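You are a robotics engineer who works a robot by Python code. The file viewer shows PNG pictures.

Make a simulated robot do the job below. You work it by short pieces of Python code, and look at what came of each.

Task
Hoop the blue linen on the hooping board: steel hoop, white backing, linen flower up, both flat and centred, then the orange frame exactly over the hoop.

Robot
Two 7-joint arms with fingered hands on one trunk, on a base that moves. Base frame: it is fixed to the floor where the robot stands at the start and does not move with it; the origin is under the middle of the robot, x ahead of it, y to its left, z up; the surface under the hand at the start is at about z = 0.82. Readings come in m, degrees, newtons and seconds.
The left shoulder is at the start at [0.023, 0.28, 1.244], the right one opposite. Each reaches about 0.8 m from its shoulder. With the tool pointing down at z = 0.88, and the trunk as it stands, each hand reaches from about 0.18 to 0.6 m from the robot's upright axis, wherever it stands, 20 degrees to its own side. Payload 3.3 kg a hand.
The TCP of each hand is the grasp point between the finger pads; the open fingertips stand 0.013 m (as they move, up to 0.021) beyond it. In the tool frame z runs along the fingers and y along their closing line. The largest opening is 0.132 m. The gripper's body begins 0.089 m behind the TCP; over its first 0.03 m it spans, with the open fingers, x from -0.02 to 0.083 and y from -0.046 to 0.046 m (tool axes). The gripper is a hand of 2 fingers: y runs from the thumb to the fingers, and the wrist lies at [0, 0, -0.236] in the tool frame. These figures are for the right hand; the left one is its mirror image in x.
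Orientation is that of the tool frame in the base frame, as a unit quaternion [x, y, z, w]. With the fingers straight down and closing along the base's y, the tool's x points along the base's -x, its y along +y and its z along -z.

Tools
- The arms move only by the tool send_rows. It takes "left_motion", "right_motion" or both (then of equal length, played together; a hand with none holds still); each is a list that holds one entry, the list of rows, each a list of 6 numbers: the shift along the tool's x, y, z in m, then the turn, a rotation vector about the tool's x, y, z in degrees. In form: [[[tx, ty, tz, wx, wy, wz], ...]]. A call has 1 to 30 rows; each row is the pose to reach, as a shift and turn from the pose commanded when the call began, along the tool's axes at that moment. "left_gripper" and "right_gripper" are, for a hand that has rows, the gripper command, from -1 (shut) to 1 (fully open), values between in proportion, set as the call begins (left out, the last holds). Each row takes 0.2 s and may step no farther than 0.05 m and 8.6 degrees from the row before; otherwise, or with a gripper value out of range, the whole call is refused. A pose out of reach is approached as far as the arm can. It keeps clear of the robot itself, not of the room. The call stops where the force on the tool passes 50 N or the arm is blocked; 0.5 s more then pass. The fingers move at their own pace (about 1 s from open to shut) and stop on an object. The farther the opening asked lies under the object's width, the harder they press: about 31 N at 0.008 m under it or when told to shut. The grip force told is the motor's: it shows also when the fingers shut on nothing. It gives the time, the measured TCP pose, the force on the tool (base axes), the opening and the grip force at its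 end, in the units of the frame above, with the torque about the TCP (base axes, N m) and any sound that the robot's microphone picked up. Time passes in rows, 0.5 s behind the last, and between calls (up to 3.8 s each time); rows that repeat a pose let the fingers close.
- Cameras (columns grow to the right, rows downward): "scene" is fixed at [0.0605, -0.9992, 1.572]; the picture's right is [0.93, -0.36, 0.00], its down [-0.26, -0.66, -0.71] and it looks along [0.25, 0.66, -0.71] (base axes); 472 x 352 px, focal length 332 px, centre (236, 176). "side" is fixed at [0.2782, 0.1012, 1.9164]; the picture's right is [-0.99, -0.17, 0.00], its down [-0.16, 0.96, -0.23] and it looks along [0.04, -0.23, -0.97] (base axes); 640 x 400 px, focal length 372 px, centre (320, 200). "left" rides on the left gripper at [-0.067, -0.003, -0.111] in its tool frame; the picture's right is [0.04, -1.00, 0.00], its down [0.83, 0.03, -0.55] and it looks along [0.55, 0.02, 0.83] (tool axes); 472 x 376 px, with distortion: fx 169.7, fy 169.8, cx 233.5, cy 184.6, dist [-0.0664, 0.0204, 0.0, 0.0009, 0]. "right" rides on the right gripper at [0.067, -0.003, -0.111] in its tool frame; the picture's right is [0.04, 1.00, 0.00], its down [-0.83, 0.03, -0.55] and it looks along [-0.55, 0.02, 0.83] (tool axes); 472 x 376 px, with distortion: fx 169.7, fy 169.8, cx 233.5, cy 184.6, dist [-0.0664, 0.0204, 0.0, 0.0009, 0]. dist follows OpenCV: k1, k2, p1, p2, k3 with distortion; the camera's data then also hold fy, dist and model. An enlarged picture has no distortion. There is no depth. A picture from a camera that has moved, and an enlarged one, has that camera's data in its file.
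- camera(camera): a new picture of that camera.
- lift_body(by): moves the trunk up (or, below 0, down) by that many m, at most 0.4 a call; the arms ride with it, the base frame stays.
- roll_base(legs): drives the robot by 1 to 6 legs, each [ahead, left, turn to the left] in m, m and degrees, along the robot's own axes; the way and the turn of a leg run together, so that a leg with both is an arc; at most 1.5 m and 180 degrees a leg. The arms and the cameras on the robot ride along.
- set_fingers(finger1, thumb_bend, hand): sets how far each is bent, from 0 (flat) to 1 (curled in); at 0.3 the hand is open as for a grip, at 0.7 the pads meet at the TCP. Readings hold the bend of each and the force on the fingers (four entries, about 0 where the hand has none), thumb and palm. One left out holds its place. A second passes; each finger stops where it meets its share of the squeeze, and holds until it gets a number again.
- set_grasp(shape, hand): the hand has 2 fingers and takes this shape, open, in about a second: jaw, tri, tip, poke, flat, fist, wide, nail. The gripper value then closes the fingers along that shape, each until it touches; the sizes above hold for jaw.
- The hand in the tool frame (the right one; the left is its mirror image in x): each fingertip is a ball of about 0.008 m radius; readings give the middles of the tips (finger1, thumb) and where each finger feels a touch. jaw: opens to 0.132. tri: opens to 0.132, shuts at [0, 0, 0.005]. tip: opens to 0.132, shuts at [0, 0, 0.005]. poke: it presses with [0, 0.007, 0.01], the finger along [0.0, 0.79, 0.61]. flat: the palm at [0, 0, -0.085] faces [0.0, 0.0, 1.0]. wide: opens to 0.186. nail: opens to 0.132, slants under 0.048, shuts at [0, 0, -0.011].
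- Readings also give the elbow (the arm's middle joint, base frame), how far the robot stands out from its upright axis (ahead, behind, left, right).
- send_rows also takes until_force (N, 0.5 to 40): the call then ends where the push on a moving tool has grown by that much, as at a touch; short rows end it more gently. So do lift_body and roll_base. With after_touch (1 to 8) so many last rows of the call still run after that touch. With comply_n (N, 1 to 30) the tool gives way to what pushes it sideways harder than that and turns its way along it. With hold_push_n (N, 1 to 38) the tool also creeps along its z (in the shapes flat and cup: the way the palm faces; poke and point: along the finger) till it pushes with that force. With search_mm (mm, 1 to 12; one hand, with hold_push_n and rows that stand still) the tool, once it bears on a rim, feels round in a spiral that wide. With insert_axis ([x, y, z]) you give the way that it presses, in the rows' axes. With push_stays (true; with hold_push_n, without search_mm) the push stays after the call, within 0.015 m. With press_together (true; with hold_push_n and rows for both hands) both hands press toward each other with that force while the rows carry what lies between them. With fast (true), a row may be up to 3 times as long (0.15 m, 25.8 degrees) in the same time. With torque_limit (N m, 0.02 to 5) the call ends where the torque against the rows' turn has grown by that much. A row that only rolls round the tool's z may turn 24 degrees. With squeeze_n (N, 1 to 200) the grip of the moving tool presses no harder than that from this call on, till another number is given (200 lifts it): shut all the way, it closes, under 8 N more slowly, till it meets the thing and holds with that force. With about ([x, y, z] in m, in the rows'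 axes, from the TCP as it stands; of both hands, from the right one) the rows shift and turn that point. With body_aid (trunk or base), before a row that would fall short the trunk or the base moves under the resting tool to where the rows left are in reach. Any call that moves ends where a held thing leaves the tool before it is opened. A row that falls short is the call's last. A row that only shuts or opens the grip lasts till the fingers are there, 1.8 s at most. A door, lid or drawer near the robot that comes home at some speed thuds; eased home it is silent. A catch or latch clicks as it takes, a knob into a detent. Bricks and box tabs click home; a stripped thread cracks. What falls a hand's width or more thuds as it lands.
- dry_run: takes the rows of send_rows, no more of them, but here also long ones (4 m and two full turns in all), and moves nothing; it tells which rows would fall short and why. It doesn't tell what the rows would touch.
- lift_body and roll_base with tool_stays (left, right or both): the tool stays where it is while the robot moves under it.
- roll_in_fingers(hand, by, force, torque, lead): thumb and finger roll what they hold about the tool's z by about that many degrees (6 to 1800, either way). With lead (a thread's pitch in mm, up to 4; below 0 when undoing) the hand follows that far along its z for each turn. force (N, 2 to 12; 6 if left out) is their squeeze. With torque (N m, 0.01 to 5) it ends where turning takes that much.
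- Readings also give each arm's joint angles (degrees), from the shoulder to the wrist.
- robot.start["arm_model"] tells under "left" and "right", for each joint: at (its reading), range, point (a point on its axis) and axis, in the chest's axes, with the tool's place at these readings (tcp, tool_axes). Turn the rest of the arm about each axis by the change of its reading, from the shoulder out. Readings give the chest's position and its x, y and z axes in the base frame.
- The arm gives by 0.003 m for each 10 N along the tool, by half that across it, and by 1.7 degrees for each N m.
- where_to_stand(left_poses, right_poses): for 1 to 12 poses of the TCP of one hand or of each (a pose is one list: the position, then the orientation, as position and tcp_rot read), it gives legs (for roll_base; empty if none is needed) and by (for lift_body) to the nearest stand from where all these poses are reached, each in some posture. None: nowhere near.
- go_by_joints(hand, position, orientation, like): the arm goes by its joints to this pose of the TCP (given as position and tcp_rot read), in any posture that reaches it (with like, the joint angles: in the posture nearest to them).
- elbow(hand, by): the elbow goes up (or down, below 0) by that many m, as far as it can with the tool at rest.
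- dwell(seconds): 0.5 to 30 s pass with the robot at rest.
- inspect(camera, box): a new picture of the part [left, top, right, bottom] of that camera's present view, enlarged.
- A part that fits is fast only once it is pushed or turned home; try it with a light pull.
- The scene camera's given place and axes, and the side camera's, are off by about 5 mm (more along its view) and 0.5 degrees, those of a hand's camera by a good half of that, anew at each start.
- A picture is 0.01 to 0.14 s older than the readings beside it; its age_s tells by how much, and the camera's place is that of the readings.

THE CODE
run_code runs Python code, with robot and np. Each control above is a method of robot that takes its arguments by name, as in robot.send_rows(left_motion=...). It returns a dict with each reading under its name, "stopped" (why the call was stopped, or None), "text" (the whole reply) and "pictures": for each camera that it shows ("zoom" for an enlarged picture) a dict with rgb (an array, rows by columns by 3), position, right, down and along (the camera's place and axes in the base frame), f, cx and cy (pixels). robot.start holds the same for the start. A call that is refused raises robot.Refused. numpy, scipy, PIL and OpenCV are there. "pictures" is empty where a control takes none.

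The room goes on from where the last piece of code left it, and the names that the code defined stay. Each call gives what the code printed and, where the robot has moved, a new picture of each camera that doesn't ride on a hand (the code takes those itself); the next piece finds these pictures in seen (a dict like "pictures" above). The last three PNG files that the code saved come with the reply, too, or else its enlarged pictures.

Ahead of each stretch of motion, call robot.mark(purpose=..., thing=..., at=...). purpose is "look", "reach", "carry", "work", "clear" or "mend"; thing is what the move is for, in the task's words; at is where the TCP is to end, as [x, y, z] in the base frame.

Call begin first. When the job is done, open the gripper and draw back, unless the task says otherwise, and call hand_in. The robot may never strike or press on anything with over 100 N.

Request:
begin()

```text
The code runs in /workdir/runs/start0.
clock: 0.0
left_position: [0.4546, 0.2793, 1.0169]
left_tcp_rot: [0.0, 1.0, 0.0, -0.001]
left_contact_force: [-0.4, -0.1, -0.5]
left_ft_torque: [-0.02, -0.01, 0.05]
left_gripper_width: 0.1318
left_finger_force: 0.1
left_shape: jaw
left_bend: [0.3, 0.3]
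left_finger forces: [0.0, 0.0, 0.0, 0.0, 0.1, 0.0]
left_fingertips: [[-0.0001, 0.0739, 0.0045], [0.0001, -0.075, 0.006]]
left_joint angles: [117.3, 26.3, -120.2, 82.6, -75.4, 25.5, -126.8]
left_elbow: [0.2726, 0.3863, 1.3512]
right_position: [0.298, -0.4194, 1.0882]
right_tcp_rot: [0.0, 1.0, 0.0, 0.0]
right_contact_force: [-0.2, -0.3, -0.2]
right_ft_torque: [-0.02, 0.02, 0.02]
right_gripper_width: 0.1319
right_finger_force: 0.0
right_shape: jaw
right_bend: [0.3, 0.3]
right_finger forces: [0.0, 0.0, 0.0, 0.1, 0.1, 0.1]
right_fingertips: [[-0.0004, 0.0734, 0.0045], [0.0004, -0.0737, 0.0049]]
right_joint angles: [-13.2, 130.5, 20.6, 121.0, -68.9, 33.7, 50.1]
right_elbow: [0.0968, -0.4952, 1.4267]
trunk travel left (down, up): [-0.525, 0.236]
robot x, y, heading: [-0.003, -0.0033, -0.1]
stands out: [0.545, 0.28, 0.462, 0.573]
chest position: [0.007, -0.0006, 1.2441]
chest axes: [[0.9998, 0.0, -0.018], [0.0, 1.0, 0.0008], [0.018, -0.0008, 0.9998]]
at 0 s; pictures: scene, side
```

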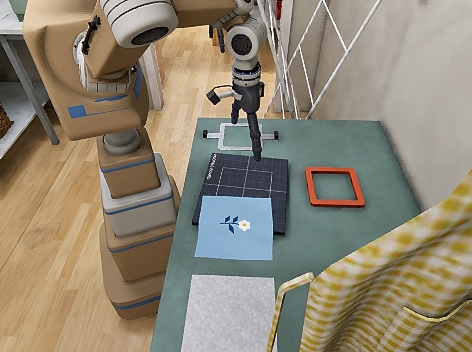

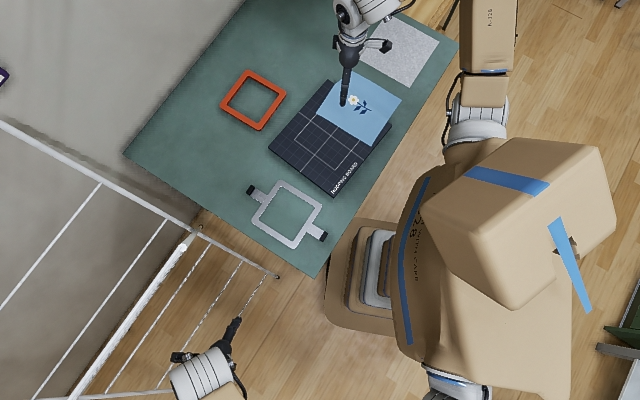

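```python
from PIL import Image
import numpy as np, cv2
print(robot.start.keys())
for k,v in robot.start['pictures'].items():
    print(k,{a:(b if a!='rgb' else b.shape) for a,b in v.items()})
r1=robot.inspect(camera='side',box=[210,30,450,270])
z=r1['pictures']['zoom']; print({a:(b if a!='rgb' else b.shape) for a,b in z.items()})
Image.fromarray(z['rgb']).save('a.png')
r2=robot.inspect(camera='scene',box=[160,105,400,345])
z2=r2['pictures']['zoom']; print({a:(b if a!='rgb' else b.shape) for a,b in z2.items()})
Image.fromarray(z2['rgb']).save('b.png')
print(r1['text'])
print(robot.start['arm_model'])
```

```text
dict_keys(['stopped', 'text', 'clock', 'left_position', 'left_tcp_rot', 'left_contact_force', 'left_ft_torque', 'left_gripper_width', 'left_finger_force', 'left_shape', 'left_bend', 'left_finger forces', 'left_fingertips', 'left_joint angles', 'left_elbow', 'right_position', 'right_tcp_rot', 'right_contact_force', 'right_ft_torque', 'right_gripper_width', 'right_finger_force', 'right_shape', 'right_bend', 'right_finger forces', 'right_fingertips', 'right_joint angles', 'right_elbow', 'trunk travel left (down, up)', 'robot x, y, heading', 'stands out', 'chest position', 'chest axes', 'pictures', 'arm_model'])
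scene {'position': array([ 0.0605, -0.9992,  1.572 ]), 'right': array([ 0.9324, -0.3615,  0.    ]), 'down': array([-0.2563, -0.6611, -0.7051]), 'along': array([ 0.2549,  0.6574, -0.7091]), 'f': 331.6, 'cx': 236.0, 'cy': 176.0, 'age_s': 0.097, 'rgb': (352, 472, 3)}
right {'position': array([ 0.2322, -0.4224,  1.1985]), 'right': array([-3.930e-02,  9.993e-01,  7.000e-04]), 'down': array([0.8331, 0.0323, 0.5521]), 'along': array([ 0.5517,  0.0223, -0.8337]), 'f': 169.7, 'cx': 233.5, 'cy': 184.6, 'fy': 169.8, 'dist': array([-0.0664,  0.0204,  0.    ,  0.0009,  0.    ]), 'model': 'radial', 'age_s': 0.043, 'rgb': (376, 472, 3)}
left {'position': array([0.5202, 0.2778, 1.1272]), 'right': array([-4.160e-02, -9.992e-01, -3.000e-04]), 'down': array([-0.8326,  0.0345,  0.5528]), 'along': array([-0.5523,  0.0232, -0.8333]), 'f': 169.7, 'cx': 233.5, 'cy': 184.6, 'fy': 169.8, 'dist': array([-0.0664,  0.0204,  0.    ,  0.0009,  0.    ]), 'model': 'radial', 'age_s': 0.049, 'rgb': (376, 472, 3)}
side {'position': array([0.2782, 0.1012, 1.9164]), 'right': array([-0.9856, -0.1689,  0.    ]), 'down': array([-0.1642,  0.9583, -0.234 ]), 'along': array([ 0.0395, -0.2306, -0.9722]), 'f': 372.2, 'cx': 320.0, 'cy': 200.0, 'age_s': 0.085, 'rgb': (400, 640, 3)}
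{'position': array([0.2782, 0.1012, 1.9164]), 'right': array([-0.9856, -0.1689,  0.    ]), 'down': array([-0.1642,  0.9583, -0.234 ]), 'along': array([ 0.0395, -0.2306, -0.9722]), 'f': 620.3, 'cx': 303.3, 'cy': 283.3, 'age_s': 0.085, 'rgb': (400, 640, 3)}
{'position': array([ 0.0605, -0.9992,  1.572 ]), 'right': array([ 0.9324, -0.3615,  0.    ]), 'down': array([-0.2563, -0.6611, -0.7051]), 'along': array([ 0.2549,  0.6574, -0.7091]), 'f': 486.4, 'cx': 171.5, 'cy': 104.1, 'age_s': 0.097, 'rgb': (352, 472, 3)}
1.67 times; it has an f, cx and cy of its own
{'left': {'at': [117.32, 26.32, -120.21, 82.56, -75.43, 25.51, -126.76], 'range': [[-66.0, 170.0], [-23.0, 147.0], [-147.0, 147.0], [2.0, 144.0], [-84.0, 84.0], [-115.0, 115.0], [-172.0, 172.0]], 'point': [[0.0157, 0.2151, 0.0007], [0.0157, 0.2812, 0.0007], [0.0852, 0.3199, 0.0368], [0.2634, 0.3884, 0.1136], [0.4164, 0.263, 0.084], [0.4421, 0.2812, 0.0206], [0.4433, 0.2812, -0.0344]], 'axis': [[0.0, -1.0, 0.0008], [-0.462, 0.0007, 0.8869], [-0.7949, -0.4437, -0.4137], [0.2013, 0.4504, -0.8698], [-0.7141, -0.5404, -0.445], [-0.5982, 0.8012, -0.0129], [-0.0205, 0.0007, 0.9998]], 'slides': [False, False, False, False, False, False, False], 'tcp': [0.447, 0.281, -0.2157], 'tool_axes': [[-0.9998, 0.0001, -0.0205], [0.0001, 1.0, -0.0007], [0.0205, -0.0007, -0.9998]]}, 'right': {'at': [-13.23, 130.5, 20.62, 121.03, -68.95, 33.69, 50.11], 'range': [[-66.0, 170.0], [-23.0, 147.0], [-147.0, 147.0], [2.0, 144.0], [-84.0, 84.0], [-115.0, 115.0], [-172.0, 172.0]], 'point': [[0.0157, -0.2132, 0.0011], [0.0157, -0.2793, 0.0011], [0.0285, -0.3457, 0.0564], [0.0859, -0.4941, 0.1869], [0.2537, -0.3928, 0.1468], [0.285, -0.4181, 0.0886], [0.2861, -0.4181, 0.0336]], 'axis': [[0.0, -1.0, 0.0008], [-0.9742, 0.0002, 0.2255], [0.1464, -0.76, 0.6333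], [-0.1826, 0.6084, 0.7723], [0.6266, -0.5333, 0.5683], [0.6415, 0.767, 0.0126], [0.0207, -0.0009, -0.9998]], 'slides': [False, False, False, False, False, False, False], 'tcp': [0.2899, -0.4183, -0.1477], 'tool_axes': [[-0.9998, 0.0003, -0.0207], [0.0004, 1.0, -0.0009], [0.0207, -0.0009, -0.9998]]}}
at 0 s; pictures: a.png, b.png
```

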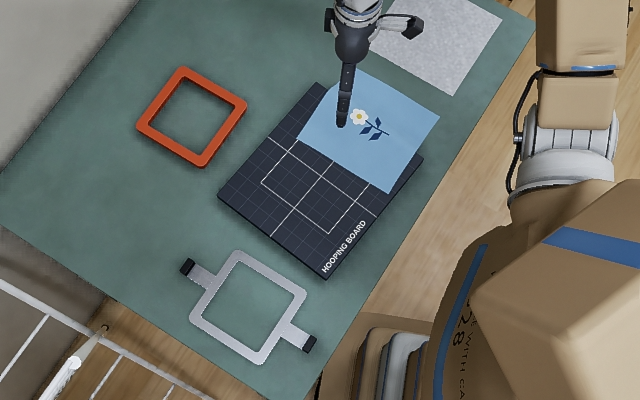

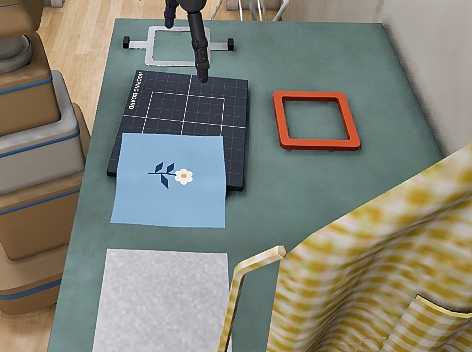

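```python
def zoom(cam,box,name,scale=1.5):
    r=robot.inspect(camera=cam,box=box); z=r['pictures']['zoom']
    im=Image.fromarray(z['rgb'])
    if scale!=1: im=im.resize((int(im.width*scale),int(im.height*scale)),Image.LANCZOS)
    im.save(name); return z
zs_hoop=zoom('side',[235,170,345,260],'a.png')
zs_board=zoom('side',[255,65,415,205],'b.png')
zs_frame=zoom('side',[205,60,305,140],'c.png')
```

```text
at 0 s; pictures: a.png, b.png, c.png
```

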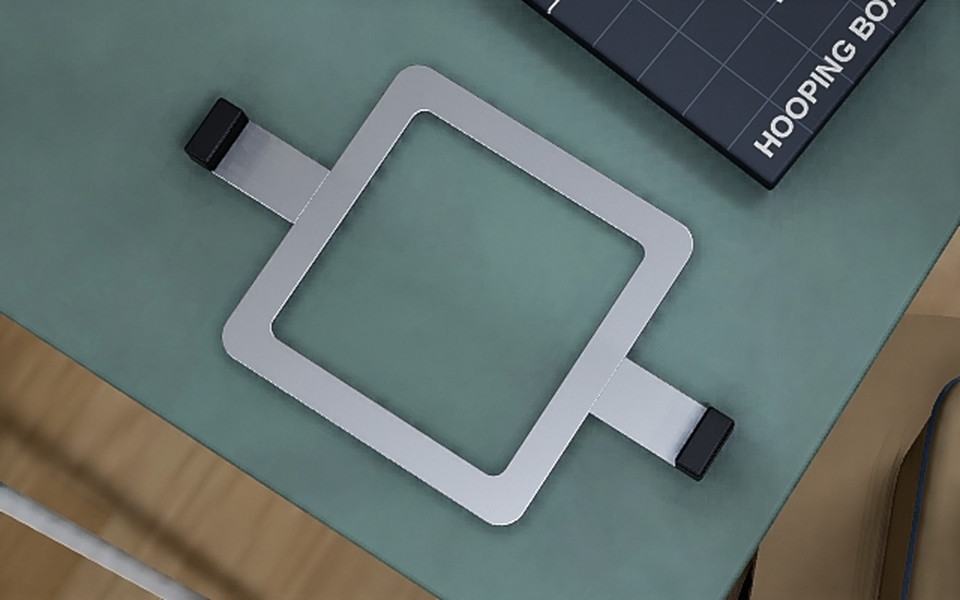

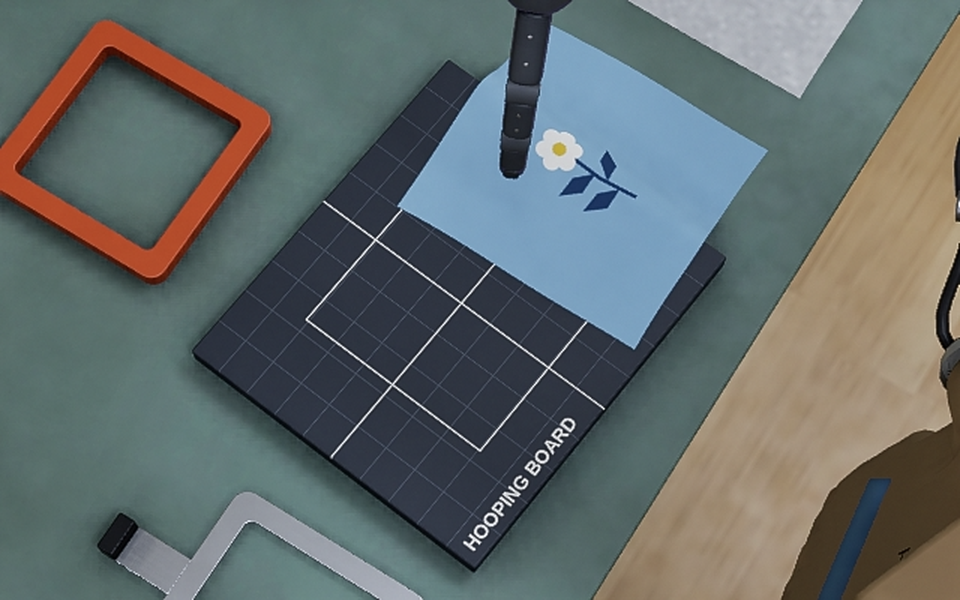

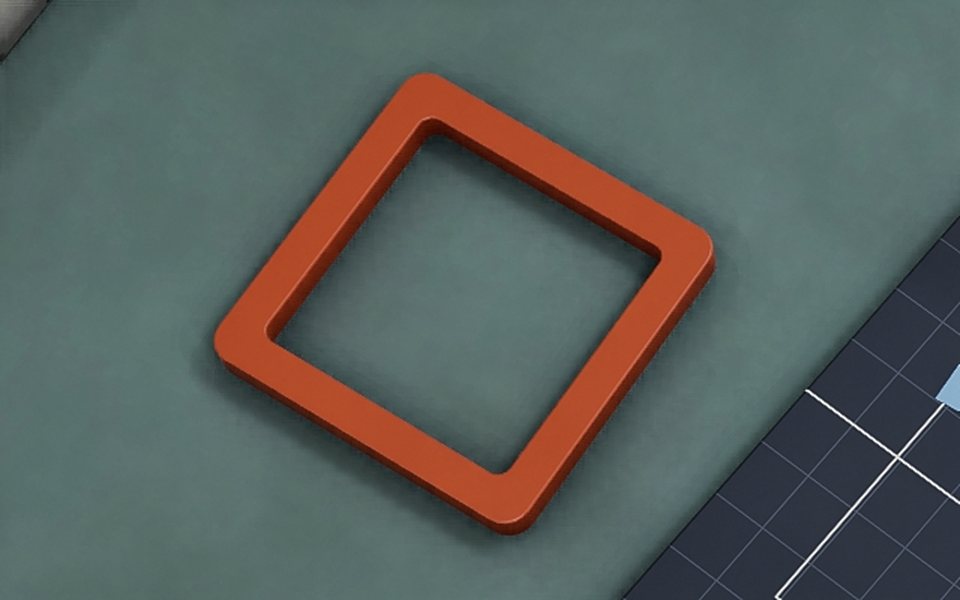

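```python
zc_hoop=zoom('scene',[195,105,290,170],'a.png',2)
zc_board=zoom('scene',[180,145,310,275],'b.png',2)
zc_frame=zoom('scene',[295,155,375,215],'c.png',2)
```

```text
at 0 s; pictures: a.png, b.png, c.png
```

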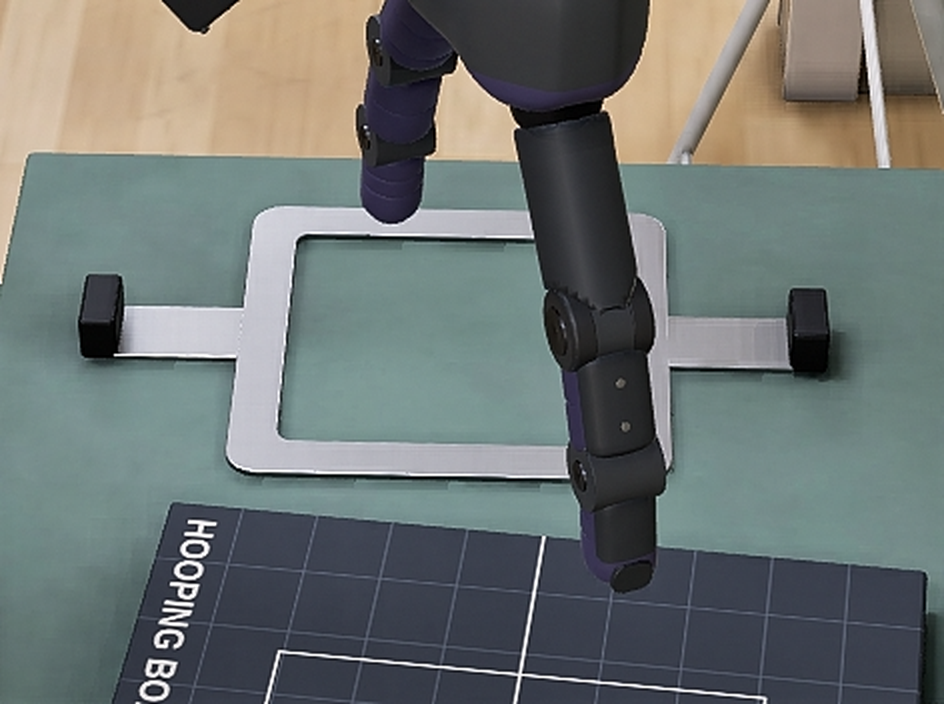

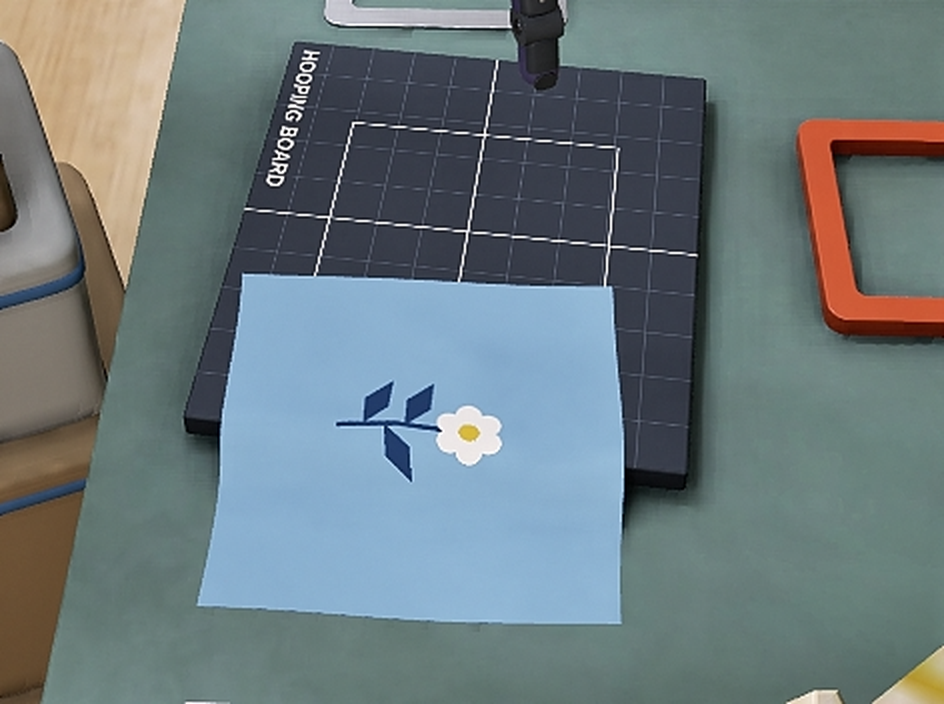

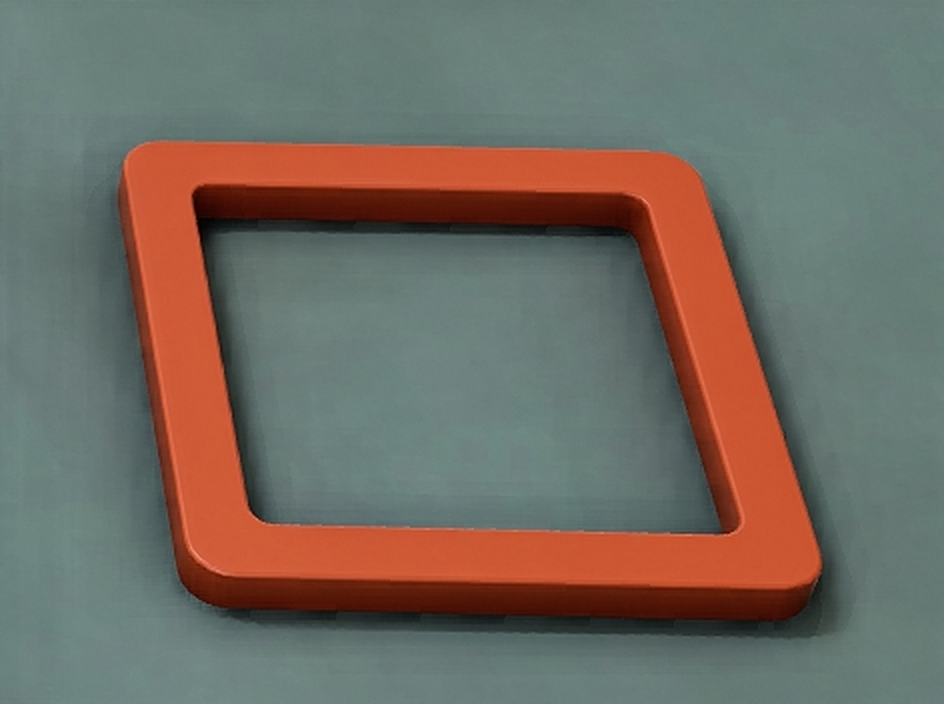

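```python
zs_back=zoom('side',[335,0,465,110],'a.png')
pr=robot.camera(camera='right')['pictures']['right']
Image.fromarray(pr['rgb']).resize((944,752),Image.LANCZOS).save('b.png')
zc_back=zoom('scene',[150,220,330,352],'c.png',2)
```

```text
at 0 s; pictures: a.png, b.png, c.png
```

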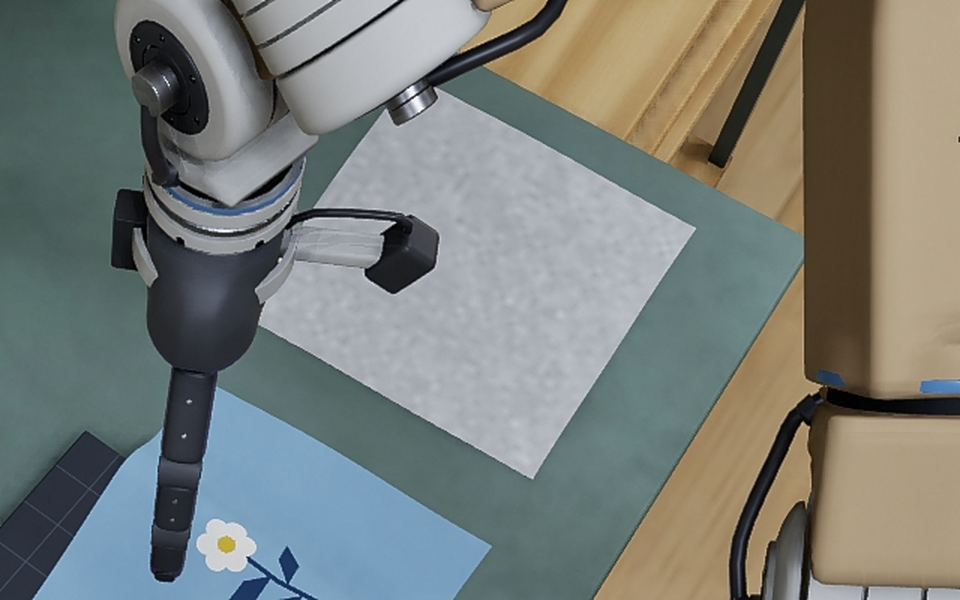

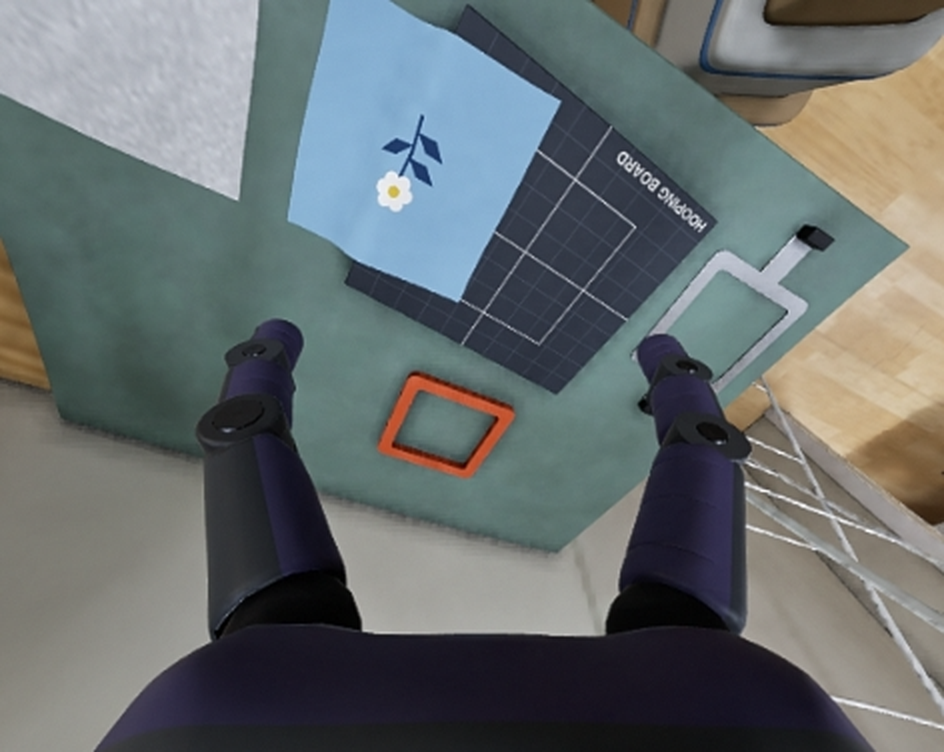

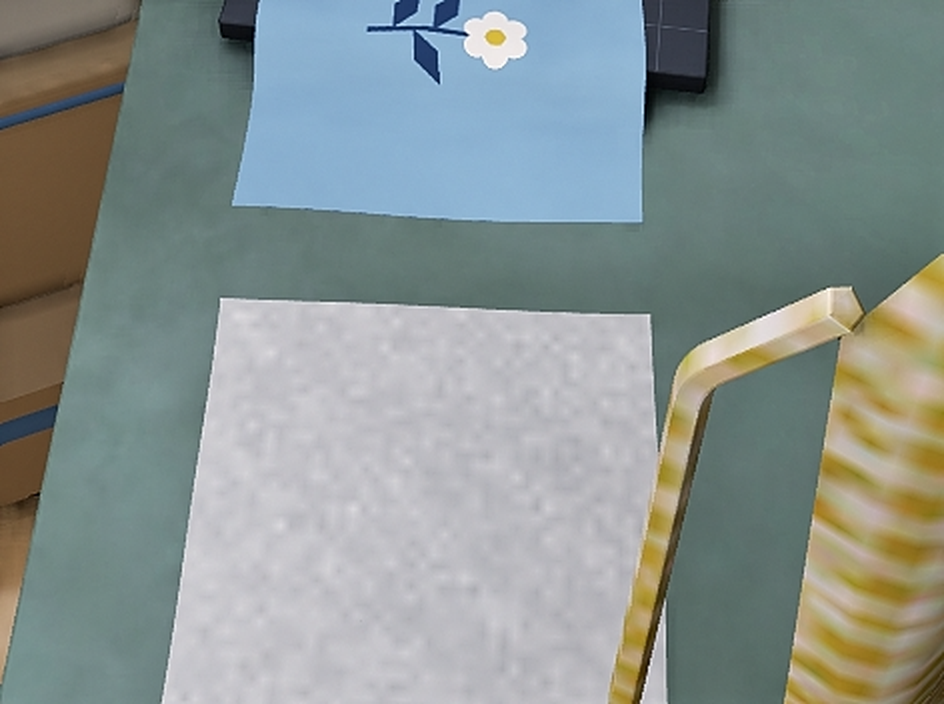

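```python
from scipy.spatial.transform import Rotation as Rot
from scipy.optimize import least_squares
def ray(c,u,v,s=1):
    u=(u+0.5)/s-0.5 if False else u/s; v=v/s
    x=(u-c['cx'])/c['f']; y=(v-c['cy'])/c.get('fy',c['f'])
    if c.get('dist') is not None:
        p=cv2.undistortPointsIter(np.array([[[x,y]]],float),np.eye(3),np.array(c['dist'],float),None,None,(3,100,1e-10))[0,0]; x,y=p
    d=np.array(c['along'])+x*np.array(c['right'])+y*np.array(c['down'])
    return np.array(c['position'],float),d/np.linalg.norm(d)
def onz(c,u,v,z,s=1):
    o,d=ray(c,u,v,s); return o+d*(z-o[2])/d[2]
def tri(rays):
    A=np.zeros((3,3));b=np.zeros(3)
    for o,d in rays:
        M=np.eye(3)-np.outer(d,d);A+=M;b+=M@o
    p=np.linalg.solve(A,b)
    return p,[round(float(np.linalg.norm(np.cross(p-o,d))),4) for o,d in rays]
def proj(c,P):
    P=np.atleast_2d(P)-np.array(c['position'])
    X=np.stack([P@np.array(c['right']),P@np.array(c['down']),P@np.array(c['along'])],1)
    x=X[:,0]/X[:,2];y=X[:,1]/X[:,2]
    if c.get('dist') is not None:
        k1,k2,p1,p2,k3=c['dist'];r2=x*x+y*y;k=1+k1*r2+k2*r2*r2+k3*r2**3
        x,y=x*k+2*p1*x*y+p2*(r2+2*x*x),y*k+p1*(r2+2*y*y)+2*p2*x*y
    return np.stack([c['cx']+c['f']*x,c['cy']+c.get('fy',c['f'])*y],1)
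np.set_printoptions(precision=4,suppress=True,linewidth=160)
pts={'cen':((462,303),(470,231),(526,252)),
'sqH':((480,451),(353,123),(635,227)),
'sqF':((306,320),(619,148),(541,344)),
'crN':((548,368),(331,217),(575,179)),
'crL':((393,385),(485,135),(581,290)),
'eN':((605,409),(245,209),(611,126)),
'eF':((324,202),(697,255),(462,344)),
'eL':((331,458),(498,60),(628,321)),
'cH':((474,566),(295,42),(717,222)),
'cLF':((193,353),(706,78),(556,393)),
'cRF':((449,60),(686,474),(346,281)),
'cRN':((726,258),(184,417),(469,5)),
'linLN':((635,349),(243,274),(561,100)),
'linLF':((398,206),(612,287),(460,302)),
'flower':((559,149),(469,433),(393,191)),
}
for k,(a,b,c) in pts.items():
    R=[ray(zs_board,*a,1.5),ray(zc_board,*b,2),ray(pr,*c,2)]
    print(k,*tri(R),'| sc',tri(R[:2])[0],'| s-r',tri([R[0],R[2]])[0], '| c-r',tri([R[1],R[2]])[0])
```

```text
cen [ 0.3269 -0.3629  0.8312] [0.0042, 0.0083, 0.008] | sc [ 0.3285 -0.3676  0.8307] | s-r [ 0.3215 -0.3589  0.8458] | c-r [ 0.3338 -0.3532  0.8131]
sqH [ 0.2955 -0.2543  0.8319] [0.0031, 0.0092, 0.0085] | sc [ 0.2976 -0.2585  0.8282] | s-r [ 0.2913 -0.2518  0.8437] | c-r [ 0.3026 -0.2361  0.8071]
sqF [ 0.4367 -0.3306  0.8297] [0.0045, 0.0075, 0.0087] | sc [ 0.4377 -0.336   0.8284] | s-r [ 0.4296 -0.3268  0.8441] | c-r [ 0.4525 -0.314   0.8023]
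crN [ 0.2567 -0.3244  0.8322] [0.0028, 0.0092, 0.0084] | sc [ 0.2593 -0.3283  0.8301] | s-r [ 0.2528 -0.3212  0.8443] | c-r [ 0.2596 -0.3168  0.8198]
crL [ 0.3657 -0.2935  0.8301] [0.0035, 0.0076, 0.0068] | sc [ 0.3672 -0.2972  0.8286] | s-r [ 0.3608 -0.2912  0.84  ] | c-r [ 0.3756 -0.2791  0.8081]
eN [ 0.2125 -0.3007  0.8333] [0.0031, 0.01, 0.0083] | sc [ 0.215  -0.3043  0.83  ] | s-r [ 0.2091 -0.2977  0.8444] | c-r [ 0.2144 -0.2953  0.825 ]
eF [ 0.441  -0.426   0.8289] [0.0041, 0.0052, 0.0059] | sc [ 0.4411 -0.4298  0.83  ] | s-r [ 0.4348 -0.4216  0.8408] | c-r [ 0.4493 -0.42    0.8157]
eL [ 0.3999 -0.2312  0.8305] [0.0038, 0.0091, 0.0091] | sc [ 0.4016 -0.236   0.8262] | s-r [ 0.3941 -0.2288  0.8434] | c-r [ 0.4215 -0.1969  0.7866]
cH [ 0.2859 -0.1709  0.8326] [0.0025, 0.0103, 0.0092] | sc [ 0.2885 -0.1743  0.8268] | s-r [ 0.2818 -0.1688  0.843 ] | c-r [ 0.2929 -0.1464  0.8055]
cLF [ 0.5138 -0.2942  0.8273] [0.0038, 0.0067, 0.0063] | sc [ 0.5148 -0.298   0.8262] | s-r [ 0.5074 -0.2918  0.8361] | c-r [ 0.5306 -0.2796  0.8055]
cRF [ 0.3671 -0.5579  0.8289] [0.0029, 0.0048, 0.0053] | sc [ 0.3681 -0.5601  0.832 ] | s-r [ 0.3632 -0.5538  0.8356] | c-r [ 0.3695 -0.5562  0.8238]
cRN [ 0.1404 -0.4307  0.833 ] [0.0026, 0.0091, 0.0084] | sc [ 0.1431 -0.4346  0.8312] | s-r [ 0.14   -0.4244  0.8509] | c-r [ 0.141  -0.4284  0.8285]
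linLN [ 0.1968 -0.3489  0.8343] [0.0025, 0.0095, 0.0086] | sc [ 0.1996 -0.3527  0.8316] | s-r [ 0.194  -0.3453  0.8472] | c-r [ 0.198  -0.345   0.8275]
linLF [ 0.3858 -0.4307  0.8301] [0.0043, 0.0057, 0.0068] | sc [ 0.3862 -0.4351  0.8315] | s-r [ 0.3797 -0.4255  0.845 ] | c-r [ 0.3928 -0.4245  0.8161]
flower [ 0.2737 -0.4969  0.833 ] [0.0023, 0.006, 0.006] | sc [ 0.2756 -0.4994  0.8345] | s-r [ 0.2702 -0.4911  0.846 ] | c-r [ 0.2751 -0.4951  0.8284]
at 0 s; pictures: none, as the robot has not moved
```

```python
from PIL import ImageDraw
def tips(r,h):
    R=Rot.from_quat(r[h+'_tcp_rot']); return np.array(r[h+'_position'])+R.apply(np.array(r[h+'_fingertips']))
S=robot.start
T0={'right':tips(S,'right'),'left':tips(S,'left')}
print(T0)
def crop_at(cam,P,half=12):
    c=S['pictures'][cam]; u,v=proj(c,P)[0]
    W,H=(640,400) if cam=='side' else (472,352)
    w=W/6/2;h=H/6/2
    u=min(max(u,w),W-w); v=min(max(v,h),H-h)
    z=robot.inspect(camera=cam,box=[u-w,v-h,u+w,v+h])['pictures']['zoom']
    return z
tiles=[];info=[]
for cam,P in [('side',T0['right'][0]),('side',T0['left'][1]),('scene',T0['right'][0]),('scene',T0['right'][1])]:
    z=crop_at(cam,P); u,v=proj(z,P)[0]; dep=(P-z['position'])@z['along']; rad=z['f']*0.008/dep
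    x0,y0=int(u)-60,int(v)-60
    im=Image.fromarray(z['rgb']).crop((x0,y0,x0+120,y0+120)).resize((480,480),Image.BICUBIC)
    im=Image.fromarray((255*(np.array(im)/255.)**0.6).astype(np.uint8))
    d=ImageDraw.Draw(im); cu,cv=(u-x0)*4,(v-y0)*4
    d.ellipse([cu-rad*4,cv-rad*4,cu+rad*4,cv+rad*4],outline='red')
    tiles.append(im); info.append((cam,P,z,x0,y0)); print(cam,u,v,rad,cu,cv)
M=Image.new('RGB',(960,960))
for i,t in enumerate(tiles): M.paste(t,((i%2)*480,(i//2)*480))
M.save('a.png')
pl=robot.camera(camera='left')['pictures']['left']
Image.fromarray(pl['rgb']).resize((944,752),Image.LANCZOS).save('b.png')
Image.fromarray(S['pictures']['scene']['rgb']).resize((1180,880),Image.LANCZOS).save('c.png')
```

```text
{'right': array([[ 0.2984, -0.346 ,  1.0837],
       [ 0.2976, -0.4931,  1.0833]]), 'left': array([[0.4547, 0.3532, 1.0124],
       [0.4545, 0.2043, 1.0109]])}
side 320.11642803823594 199.8420975609181 19.54824813900389 240.46571215294375 243.36839024367237
side 320.0628677528675 199.9724832443618 20.679190892520182 240.2514710114699 243.8899329774472
scene 235.86408865289715 175.78248455664482 19.022658544235718 243.4563546115886 243.12993822657927
scene 235.97516129385497 175.9101489919816 21.50755978126338 243.90064517541987 243.6405959679264
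at 0 s; pictures: a.png, b.png, c.png
```

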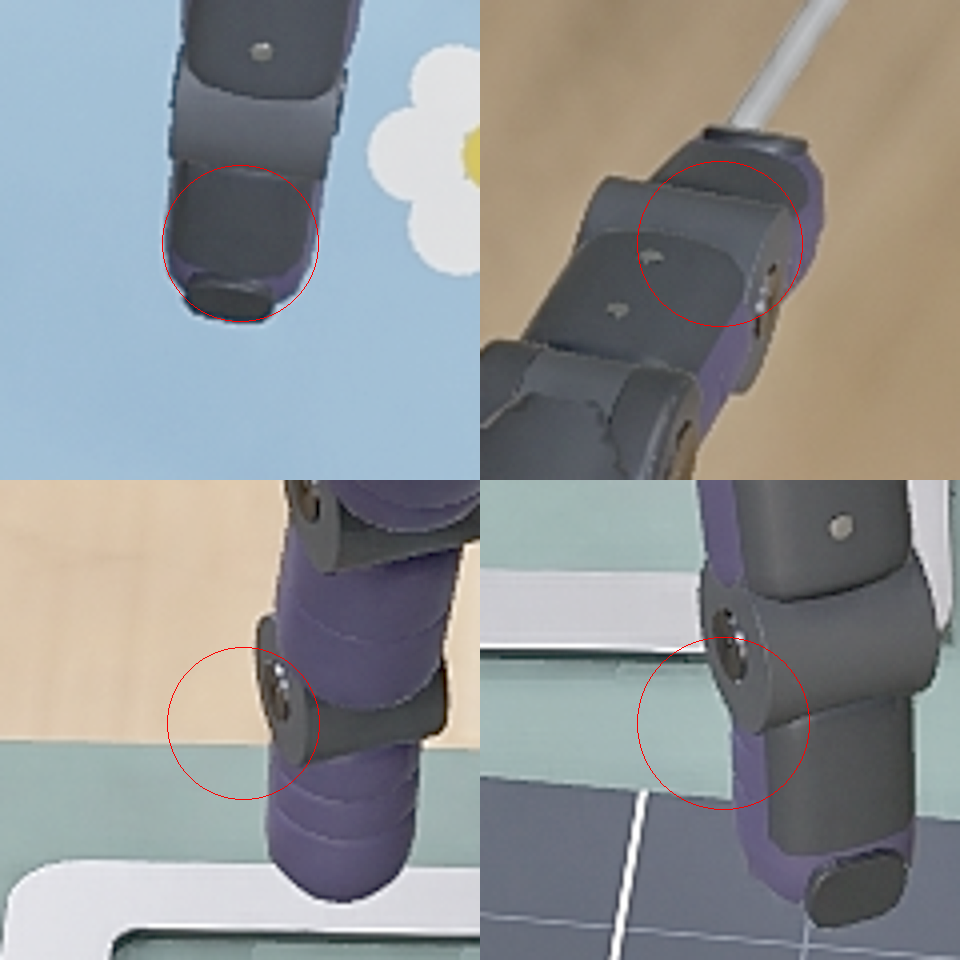

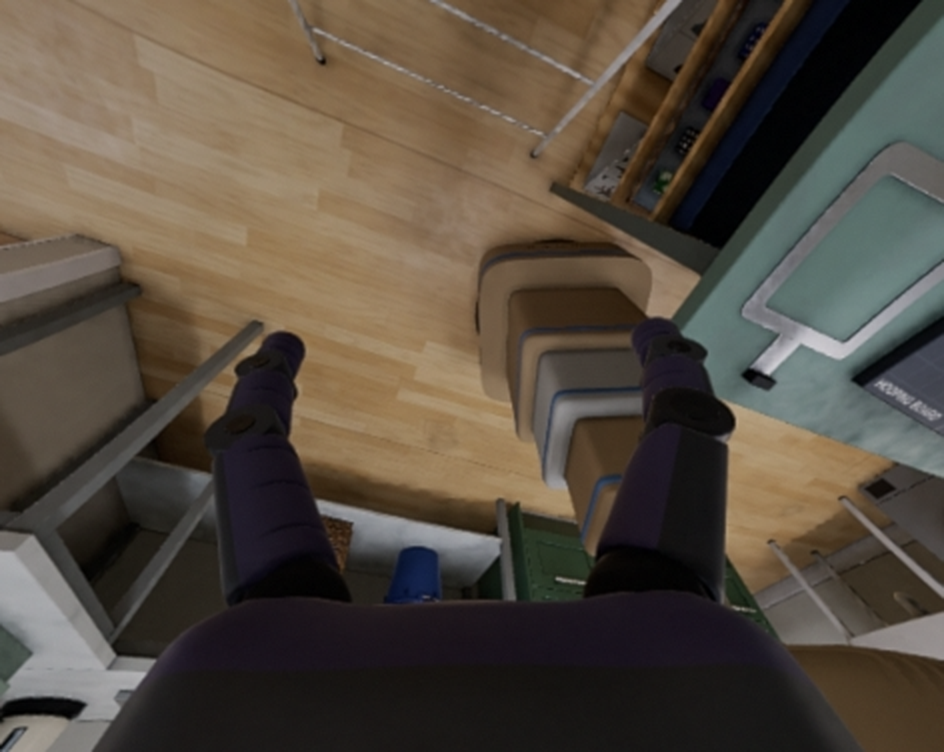

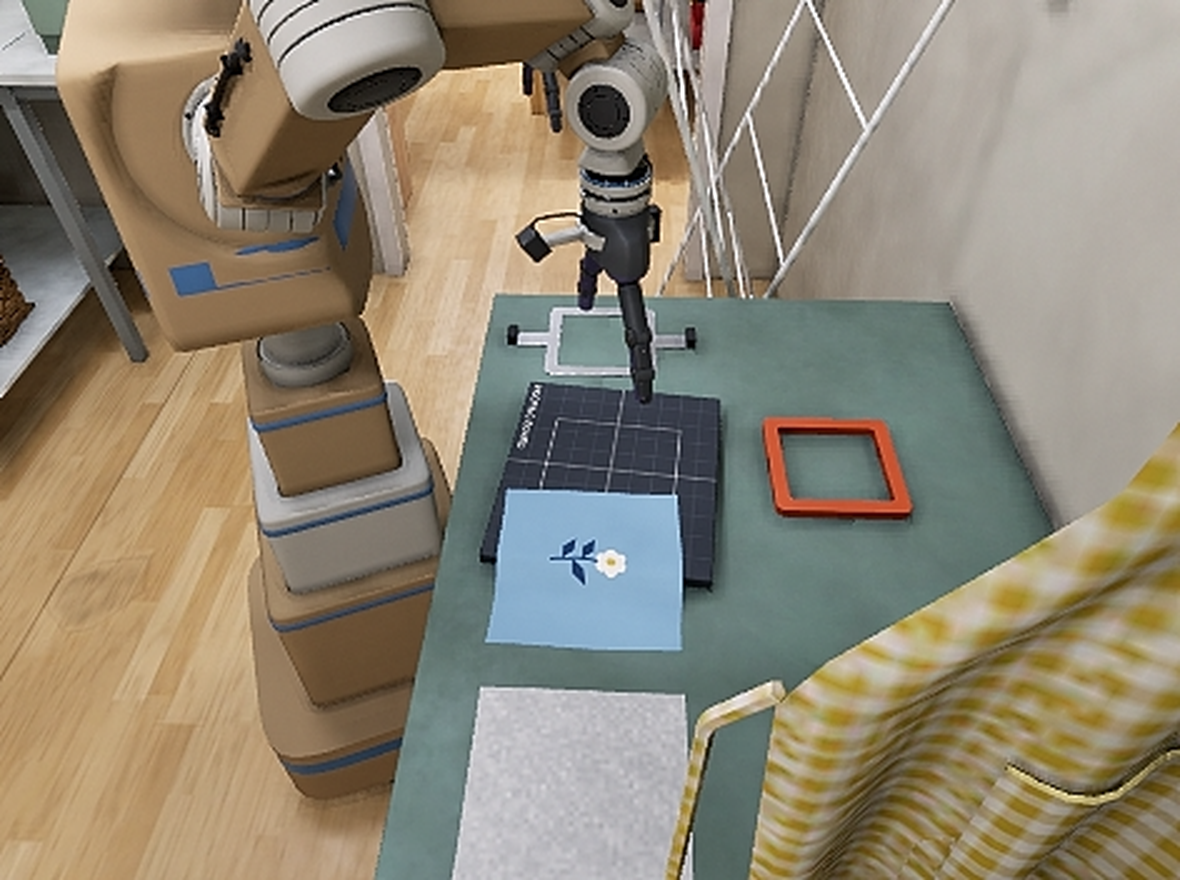

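```python
def corr(c,p,hand=False):
    # p: rotvec (camera axes), shift (camera axes)
    A=np.stack([c['right'],c['down'],c['along']],1).astype(float)
    U,_,Vt=np.linalg.svd(A);A=U@Vt
    B=A@Rot.from_rotvec(p[:3]).as_matrix()
    d=dict(c);d['right'],d['down'],d['along']=B.T;d['position']=np.array(c['position'])+A@p[3:6]
    return d
OBS=[] # (camname, camdata, pointname or xyz, u, v, sigma px)
for k,(a,b,c) in pts.items():
    OBS+=[('side',zs_board,k,a[0]/1.5,a[1]/1.5,0.8),('scene',zc_board,k,b[0]/2,b[1]/2,0.7),('right',pr,k,c[0]/2,c[1]/2,0.6)]
for (cam,P,z,x0,y0),(a,b) in zip(info,[(243,235),(265,205),(341,348),(342,355)]):
    OBS.append((cam,z,P,x0+a/4,y0+b/4,2.5))
OBS+=[('right',pr,T0['right'][1],281/2,341/2,1.5),('right',pr,T0['right'][0],659/2,356/2,1.5)]
# further shared points
more={'hNR_in':[('side',zs_hoop,644,252,1.5),('scene',zc_hoop,279,436,2),('right',pr,723,270,2)],
'tabLN':[('side',S['pictures']['side'],314,278,1),('scene',zc_hoop,28,154,2),('right',pr,908,245,2)],
'tabLF':[('side',S['pictures']['side'],123,153,1),('scene',S['pictures']['scene'],949/2.5,302/2.5,1),('right',pr,560,552,2)],
'bkLF':[('scene',zc_back,650,314,2),('right',pr,238,200,2)],
'bkLN':[('scene',zc_back,220,298,2),('side',zs_back,533,479,1.5)],
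'linRN':[('scene',zc_back,232,206,2),('side',zs_back,491,546,1.5)],
'linRF':[('scene',zc_back,642,222,2),('right',pr,287,220,2)],
}
for k,l in more.items():
    for cam,c,u,v,s in l: OBS.append((cam,c,k,u/s,v/s,1.0))
CAMS=['side','scene','right','left']
def BA(OBS,flat=None):
    names=sorted({o[2] for o in OBS if isinstance(o[2],str)})
    X0=[tri([ray(o[1],o[3],o[4]) for o in OBS if isinstance(o[2],str) and o[2]==n])[0] for n in names]
    x0=np.r_[np.zeros(24),np.ravel(X0)]
    sig=np.r_[np.tile([np.radians(.5)]*3+[.005,.005,.008],2),np.tile([np.radians(.3)]*3+[.003]*3,2)]
    def f(x):
        X=x[24:].reshape(-1,3);r=[x[:24]/sig]
        for cam,c,n,u,v,s in OBS:
            i=CAMS.index(cam);P=X[names.index(n)] if isinstance(n,str) else n
            r.append((proj(corr(c,x[6*i:6*i+6]),P)[0]-[u,v])/s)
        for g in flat or []:
            zz=np.array([X[names.index(n),2] for n in g]); r.append((zz-zz.mean())/0.0003)
        return np.concatenate(r)
    s=least_squares(f,x0,loss='soft_l1',f_scale=2,x_scale=0.01)
    return {c:s.x[6*i:6*i+6] for i,c in enumerate(CAMS)},dict(zip(names,s.x[24:].reshape(-1,3))),s.fun
bn=['cen','sqH','sqF','crN','crL','eN','eF','eL','cH','cLF','cRF','cRN']
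CC,X,res=BA(OBS,[bn,['tabLN','tabLF','bkLF','bkLN']])
for c in CC: print(c,np.degrees(CC[c][:3]),CC[c][3:])
for k in X: print(k,X[k])
print(np.round(res[24:],1))
```

```text
side [-0.3152  0.0092  0.0957] [-0.0009 -0.0027 -0.0036]
scene [ 0.3404 -0.4958 -0.1231] [-0.003  -0.0045 -0.0084]
right [-0.3732  0.2373  0.055 ] [-0.0022 -0.0005  0.0015]
left [ 0.  0. -0.] [ 0. -0.  0.]
bkLF [ 0.2847 -0.6541  0.8231]
bkLN [ 0.0973 -0.5735  0.8231]
cH [ 0.2831 -0.1665  0.8388]
cLF [ 0.5085 -0.2897  0.8387]
cRF [ 0.3639 -0.551   0.8388]
cRN [ 0.1389 -0.4262  0.8387]
cen [ 0.3241 -0.3585  0.8389]
crL [ 0.3622 -0.289   0.8388]
crN [ 0.2544 -0.32    0.8389]
eF [ 0.4364 -0.4206  0.8388]
eL [ 0.3961 -0.2275  0.8388]
eN [ 0.2102 -0.2963  0.8388]
flower [ 0.2713 -0.4909  0.8415]
hNR_in [ 0.3346 -0.1278  0.8237]
linLF [ 0.3818 -0.4258  0.8401]
linLN [ 0.1948 -0.3446  0.8403]
linRF [ 0.3023 -0.6081  0.8236]
linRN [ 0.1165 -0.5265  0.822 ]
sqF [ 0.4325 -0.3267  0.8388]
sqH [ 0.2926 -0.2502  0.8388]
tabLF [ 0.9533 -0.1985  0.8231]
tabLN [0.2992 0.0738 0.8231]
[-1.   0.5 -0.7  0.7 -0.5  0.1 -0.   0.1  0.4  0.   0.2 -0.5 -0.   0.5 -0.  -0.2 -1.3 -0.2 -0.1  0.1 -0.4  0.7  0.3  0.7 -0.2 -0.4  0.1  0.7  1.5 -0.1 -0.8
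 -0.3 -0.6  0.7  0.6  0.1 -0.   0.2  0.1  0.2  0.  -0.  -0.1 -0.1  0.1 -0.8 -0.5 -0.9  0.4  0.2  0.5 -0.2 -0.  -0.1 -0.1 -1.1 -0.6 -0.1  1.4  0.8  0.6  0.2
 -0.1 -0.2 -0.5  1.4 -0.3 -0.1  0.  -0.8 -0.7 -0.5 -0.  -0.3 -0.5  0.2  0.3  0.5  0.2  0.4  0.2 -0.3 -0.8 -0.1  0.7 -0.1  0.3  0.1  0.6  0.4 -0.1 -0.9 -0.1
  0.4  0.4 -0.  -0.1 -1.   0.3 -0.7 -0.9 -0.8  0.2  0.1  0.2 -0.3 -0.7 -0.4  0.8 -0.8  0.2 -0.1  0.8  0.4  0.1  0.6 -0.2 -0.5 -1.4  0.3 -0.1  0.3  0.6  0.2
  0.1  0.2  0.   0.2  0.3 -0.   0.2  0.1  0.1 -0.   0.  -0.3  0.3  0.   0.1  0.1  0.1  0.1  0.1 -0.1 -0.  -0.3 -0.1 -0.2 -0.1 -0.   0.1  0.1]
at 0 s; pictures: none, as the robot has not moved
```

```python
C0=X['cen'][:2].copy(); d=(X['eF']-X['eN'])[:2]; d2=(X['eL']-X['cen'])[:2]
d3=(X['cH']-X['cRN']+X['cLF']-X['cRF'])[:2]
print(np.degrees(np.arctan2(d[1],d[0])),np.degrees(np.arctan2(d3[1],d3[0]))-90,np.linalg.norm(d),np.linalg.norm(d3)/2)
TH=np.radians(-28.9)
U=np.array([np.cos(TH),np.sin(TH),0]);V=np.array([-np.sin(TH),np.cos(TH),0]);Z=np.array([0,0,1.])
def W(u,v,z): return np.r_[C0,0]+u*U+v*V+z*Z
def B(P): P=np.array(P,float)-np.r_[C0,0]; return np.array([P@U,P@V,P[2]])
def cc(cam,c): return corr(c,CC[cam])
def ortho(c,z,u0,u1,v0,v1,res=0.0005,grid=0.02,name=None):
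    # picture up = +u, picture left = +v
    us=np.arange(u1,u0,-res);vs=np.arange(v1,v0,-res)
    uu,vv=np.meshgrid(us,vs,indexing='ij')
    P=np.r_[C0,z]+uu.reshape(-1,1)*U+vv.reshape(-1,1)*V
    q=proj(c,P).reshape(len(us),len(vs),2).astype(np.float32)-0.5
    im=cv2.remap(c['rgb'],q[...,0],q[...,1],cv2.INTER_CUBIC)
    I=Image.fromarray(im)
    if grid:
        d=ImageDraw.Draw(I)
        for u in np.arange(np.ceil(u0/grid)*grid,u1,grid):
            y=(u1-u)/res; d.line([0,y,8,y],fill='yellow'); d.text((10,y-5),'%d'%round(u*1000),fill='yellow')
            for v in np.arange(np.ceil(v0/grid)*grid,v1,grid):
                x=(v1-v)/res; d.line([x-1,y,x+1,y],fill='red');d.line([x,y-1,x,y+1],fill='red')
        for v in np.arange(np.ceil(v0/grid)*grid,v1,grid):
            x=(v1-v)/res; d.line([x,0,x,8],fill='yellow'); d.text((x-8,10),'%d'%round(v*1000),fill='yellow')
    if name: I.save(name)
    return im
ZT=0.8225;ZB=0.8385
ortho(cc('side',S['pictures']['side']),ZT,-0.45,0.6,-0.7,0.6,0.00125,0.1,'a.png')
ortho(cc('side',zs_hoop),ZT+0.002,-0.18,0.15,0.14,0.40,0.0004,0.02,'b.png')
ortho(cc('side',zs_frame),ZT+0.014,0.16,0.38,-0.1,0.14,0.0003,0.02,'c.png')
for k in X: print(k,B(X[k]))
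print(B([0,0,0]))
# blocks of the hoop
def t2(a,b): return B(tri([ray(cc('side',a[0]),*a[1:]),ray(cc('scene',b[0]),*b[1:])])[0])
print('near block top centre',t2((zs_hoop,709,440,1.5),(zc_hoop,101,298,2)))
print('far block top centre',t2((zs_hoop,212,128,1.5),(zc_hoop,809,312,2)))
print('frame inner top corners')
for a,b in [((430,116),(263,523)),((661,255),(263,523)),((503,474),(197,186)),((266,333),(648,195)),((430,116),(741,534))]:
    print(t2((zs_frame,*a,1.5),(zc_frame,*b,2)))
```

```text
-28.800189487104664 -28.99484647574362 0.25812448161996004 0.29787481863781146
bkLF [ 0.1084 -0.2778  0.8231]
bkLN [-0.0946 -0.2979  0.8231]
cH [-0.1287  0.1483  0.8388]
cLF [0.1282 0.1494 0.8387]
cRF [ 0.1279 -0.1493  0.8388]
cRN [-0.1294 -0.1488  0.8387]
cen [0.     0.     0.8389]
crL [-0.0002  0.0793  0.8388]
crN [-0.0796  0.0001  0.8389]
eF [ 0.1284 -0.0001  0.8388]
eL [-0.0003  0.1495  0.8388]
eN [-0.1297 -0.0005  0.8388]
flower [ 0.0178 -0.1414  0.8415]
hNR_in [-0.1023  0.2071  0.8237]
linLF [ 0.083  -0.031   0.8401]
linLN [-0.1199 -0.0503  0.8403]
linRF [ 0.1016 -0.2291  0.8236]
linRN [-0.1006 -0.2474  0.822 ]
sqF [0.0796 0.0802 0.8388]
sqH [-0.0799  0.0796  0.8388]
tabLF [0.4736 0.4441 0.8231]
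tabLN [-0.2307  0.3664  0.8231]
[-0.457   0.1572  0.    ]
near block top centre [-0.1783  0.2577  0.839 ]
far block top centre [0.0827 0.286  0.8388]
frame inner top corners
[0.2682 0.0009 0.8556]
[ 0.22   -0.0123  0.8331]
[0.2054 0.1075 0.8358]
[0.3274 0.121  0.8353]
[ 0.3398 -0.0003  0.8344]
at 0 s; pictures: a.png, b.png, c.png
```

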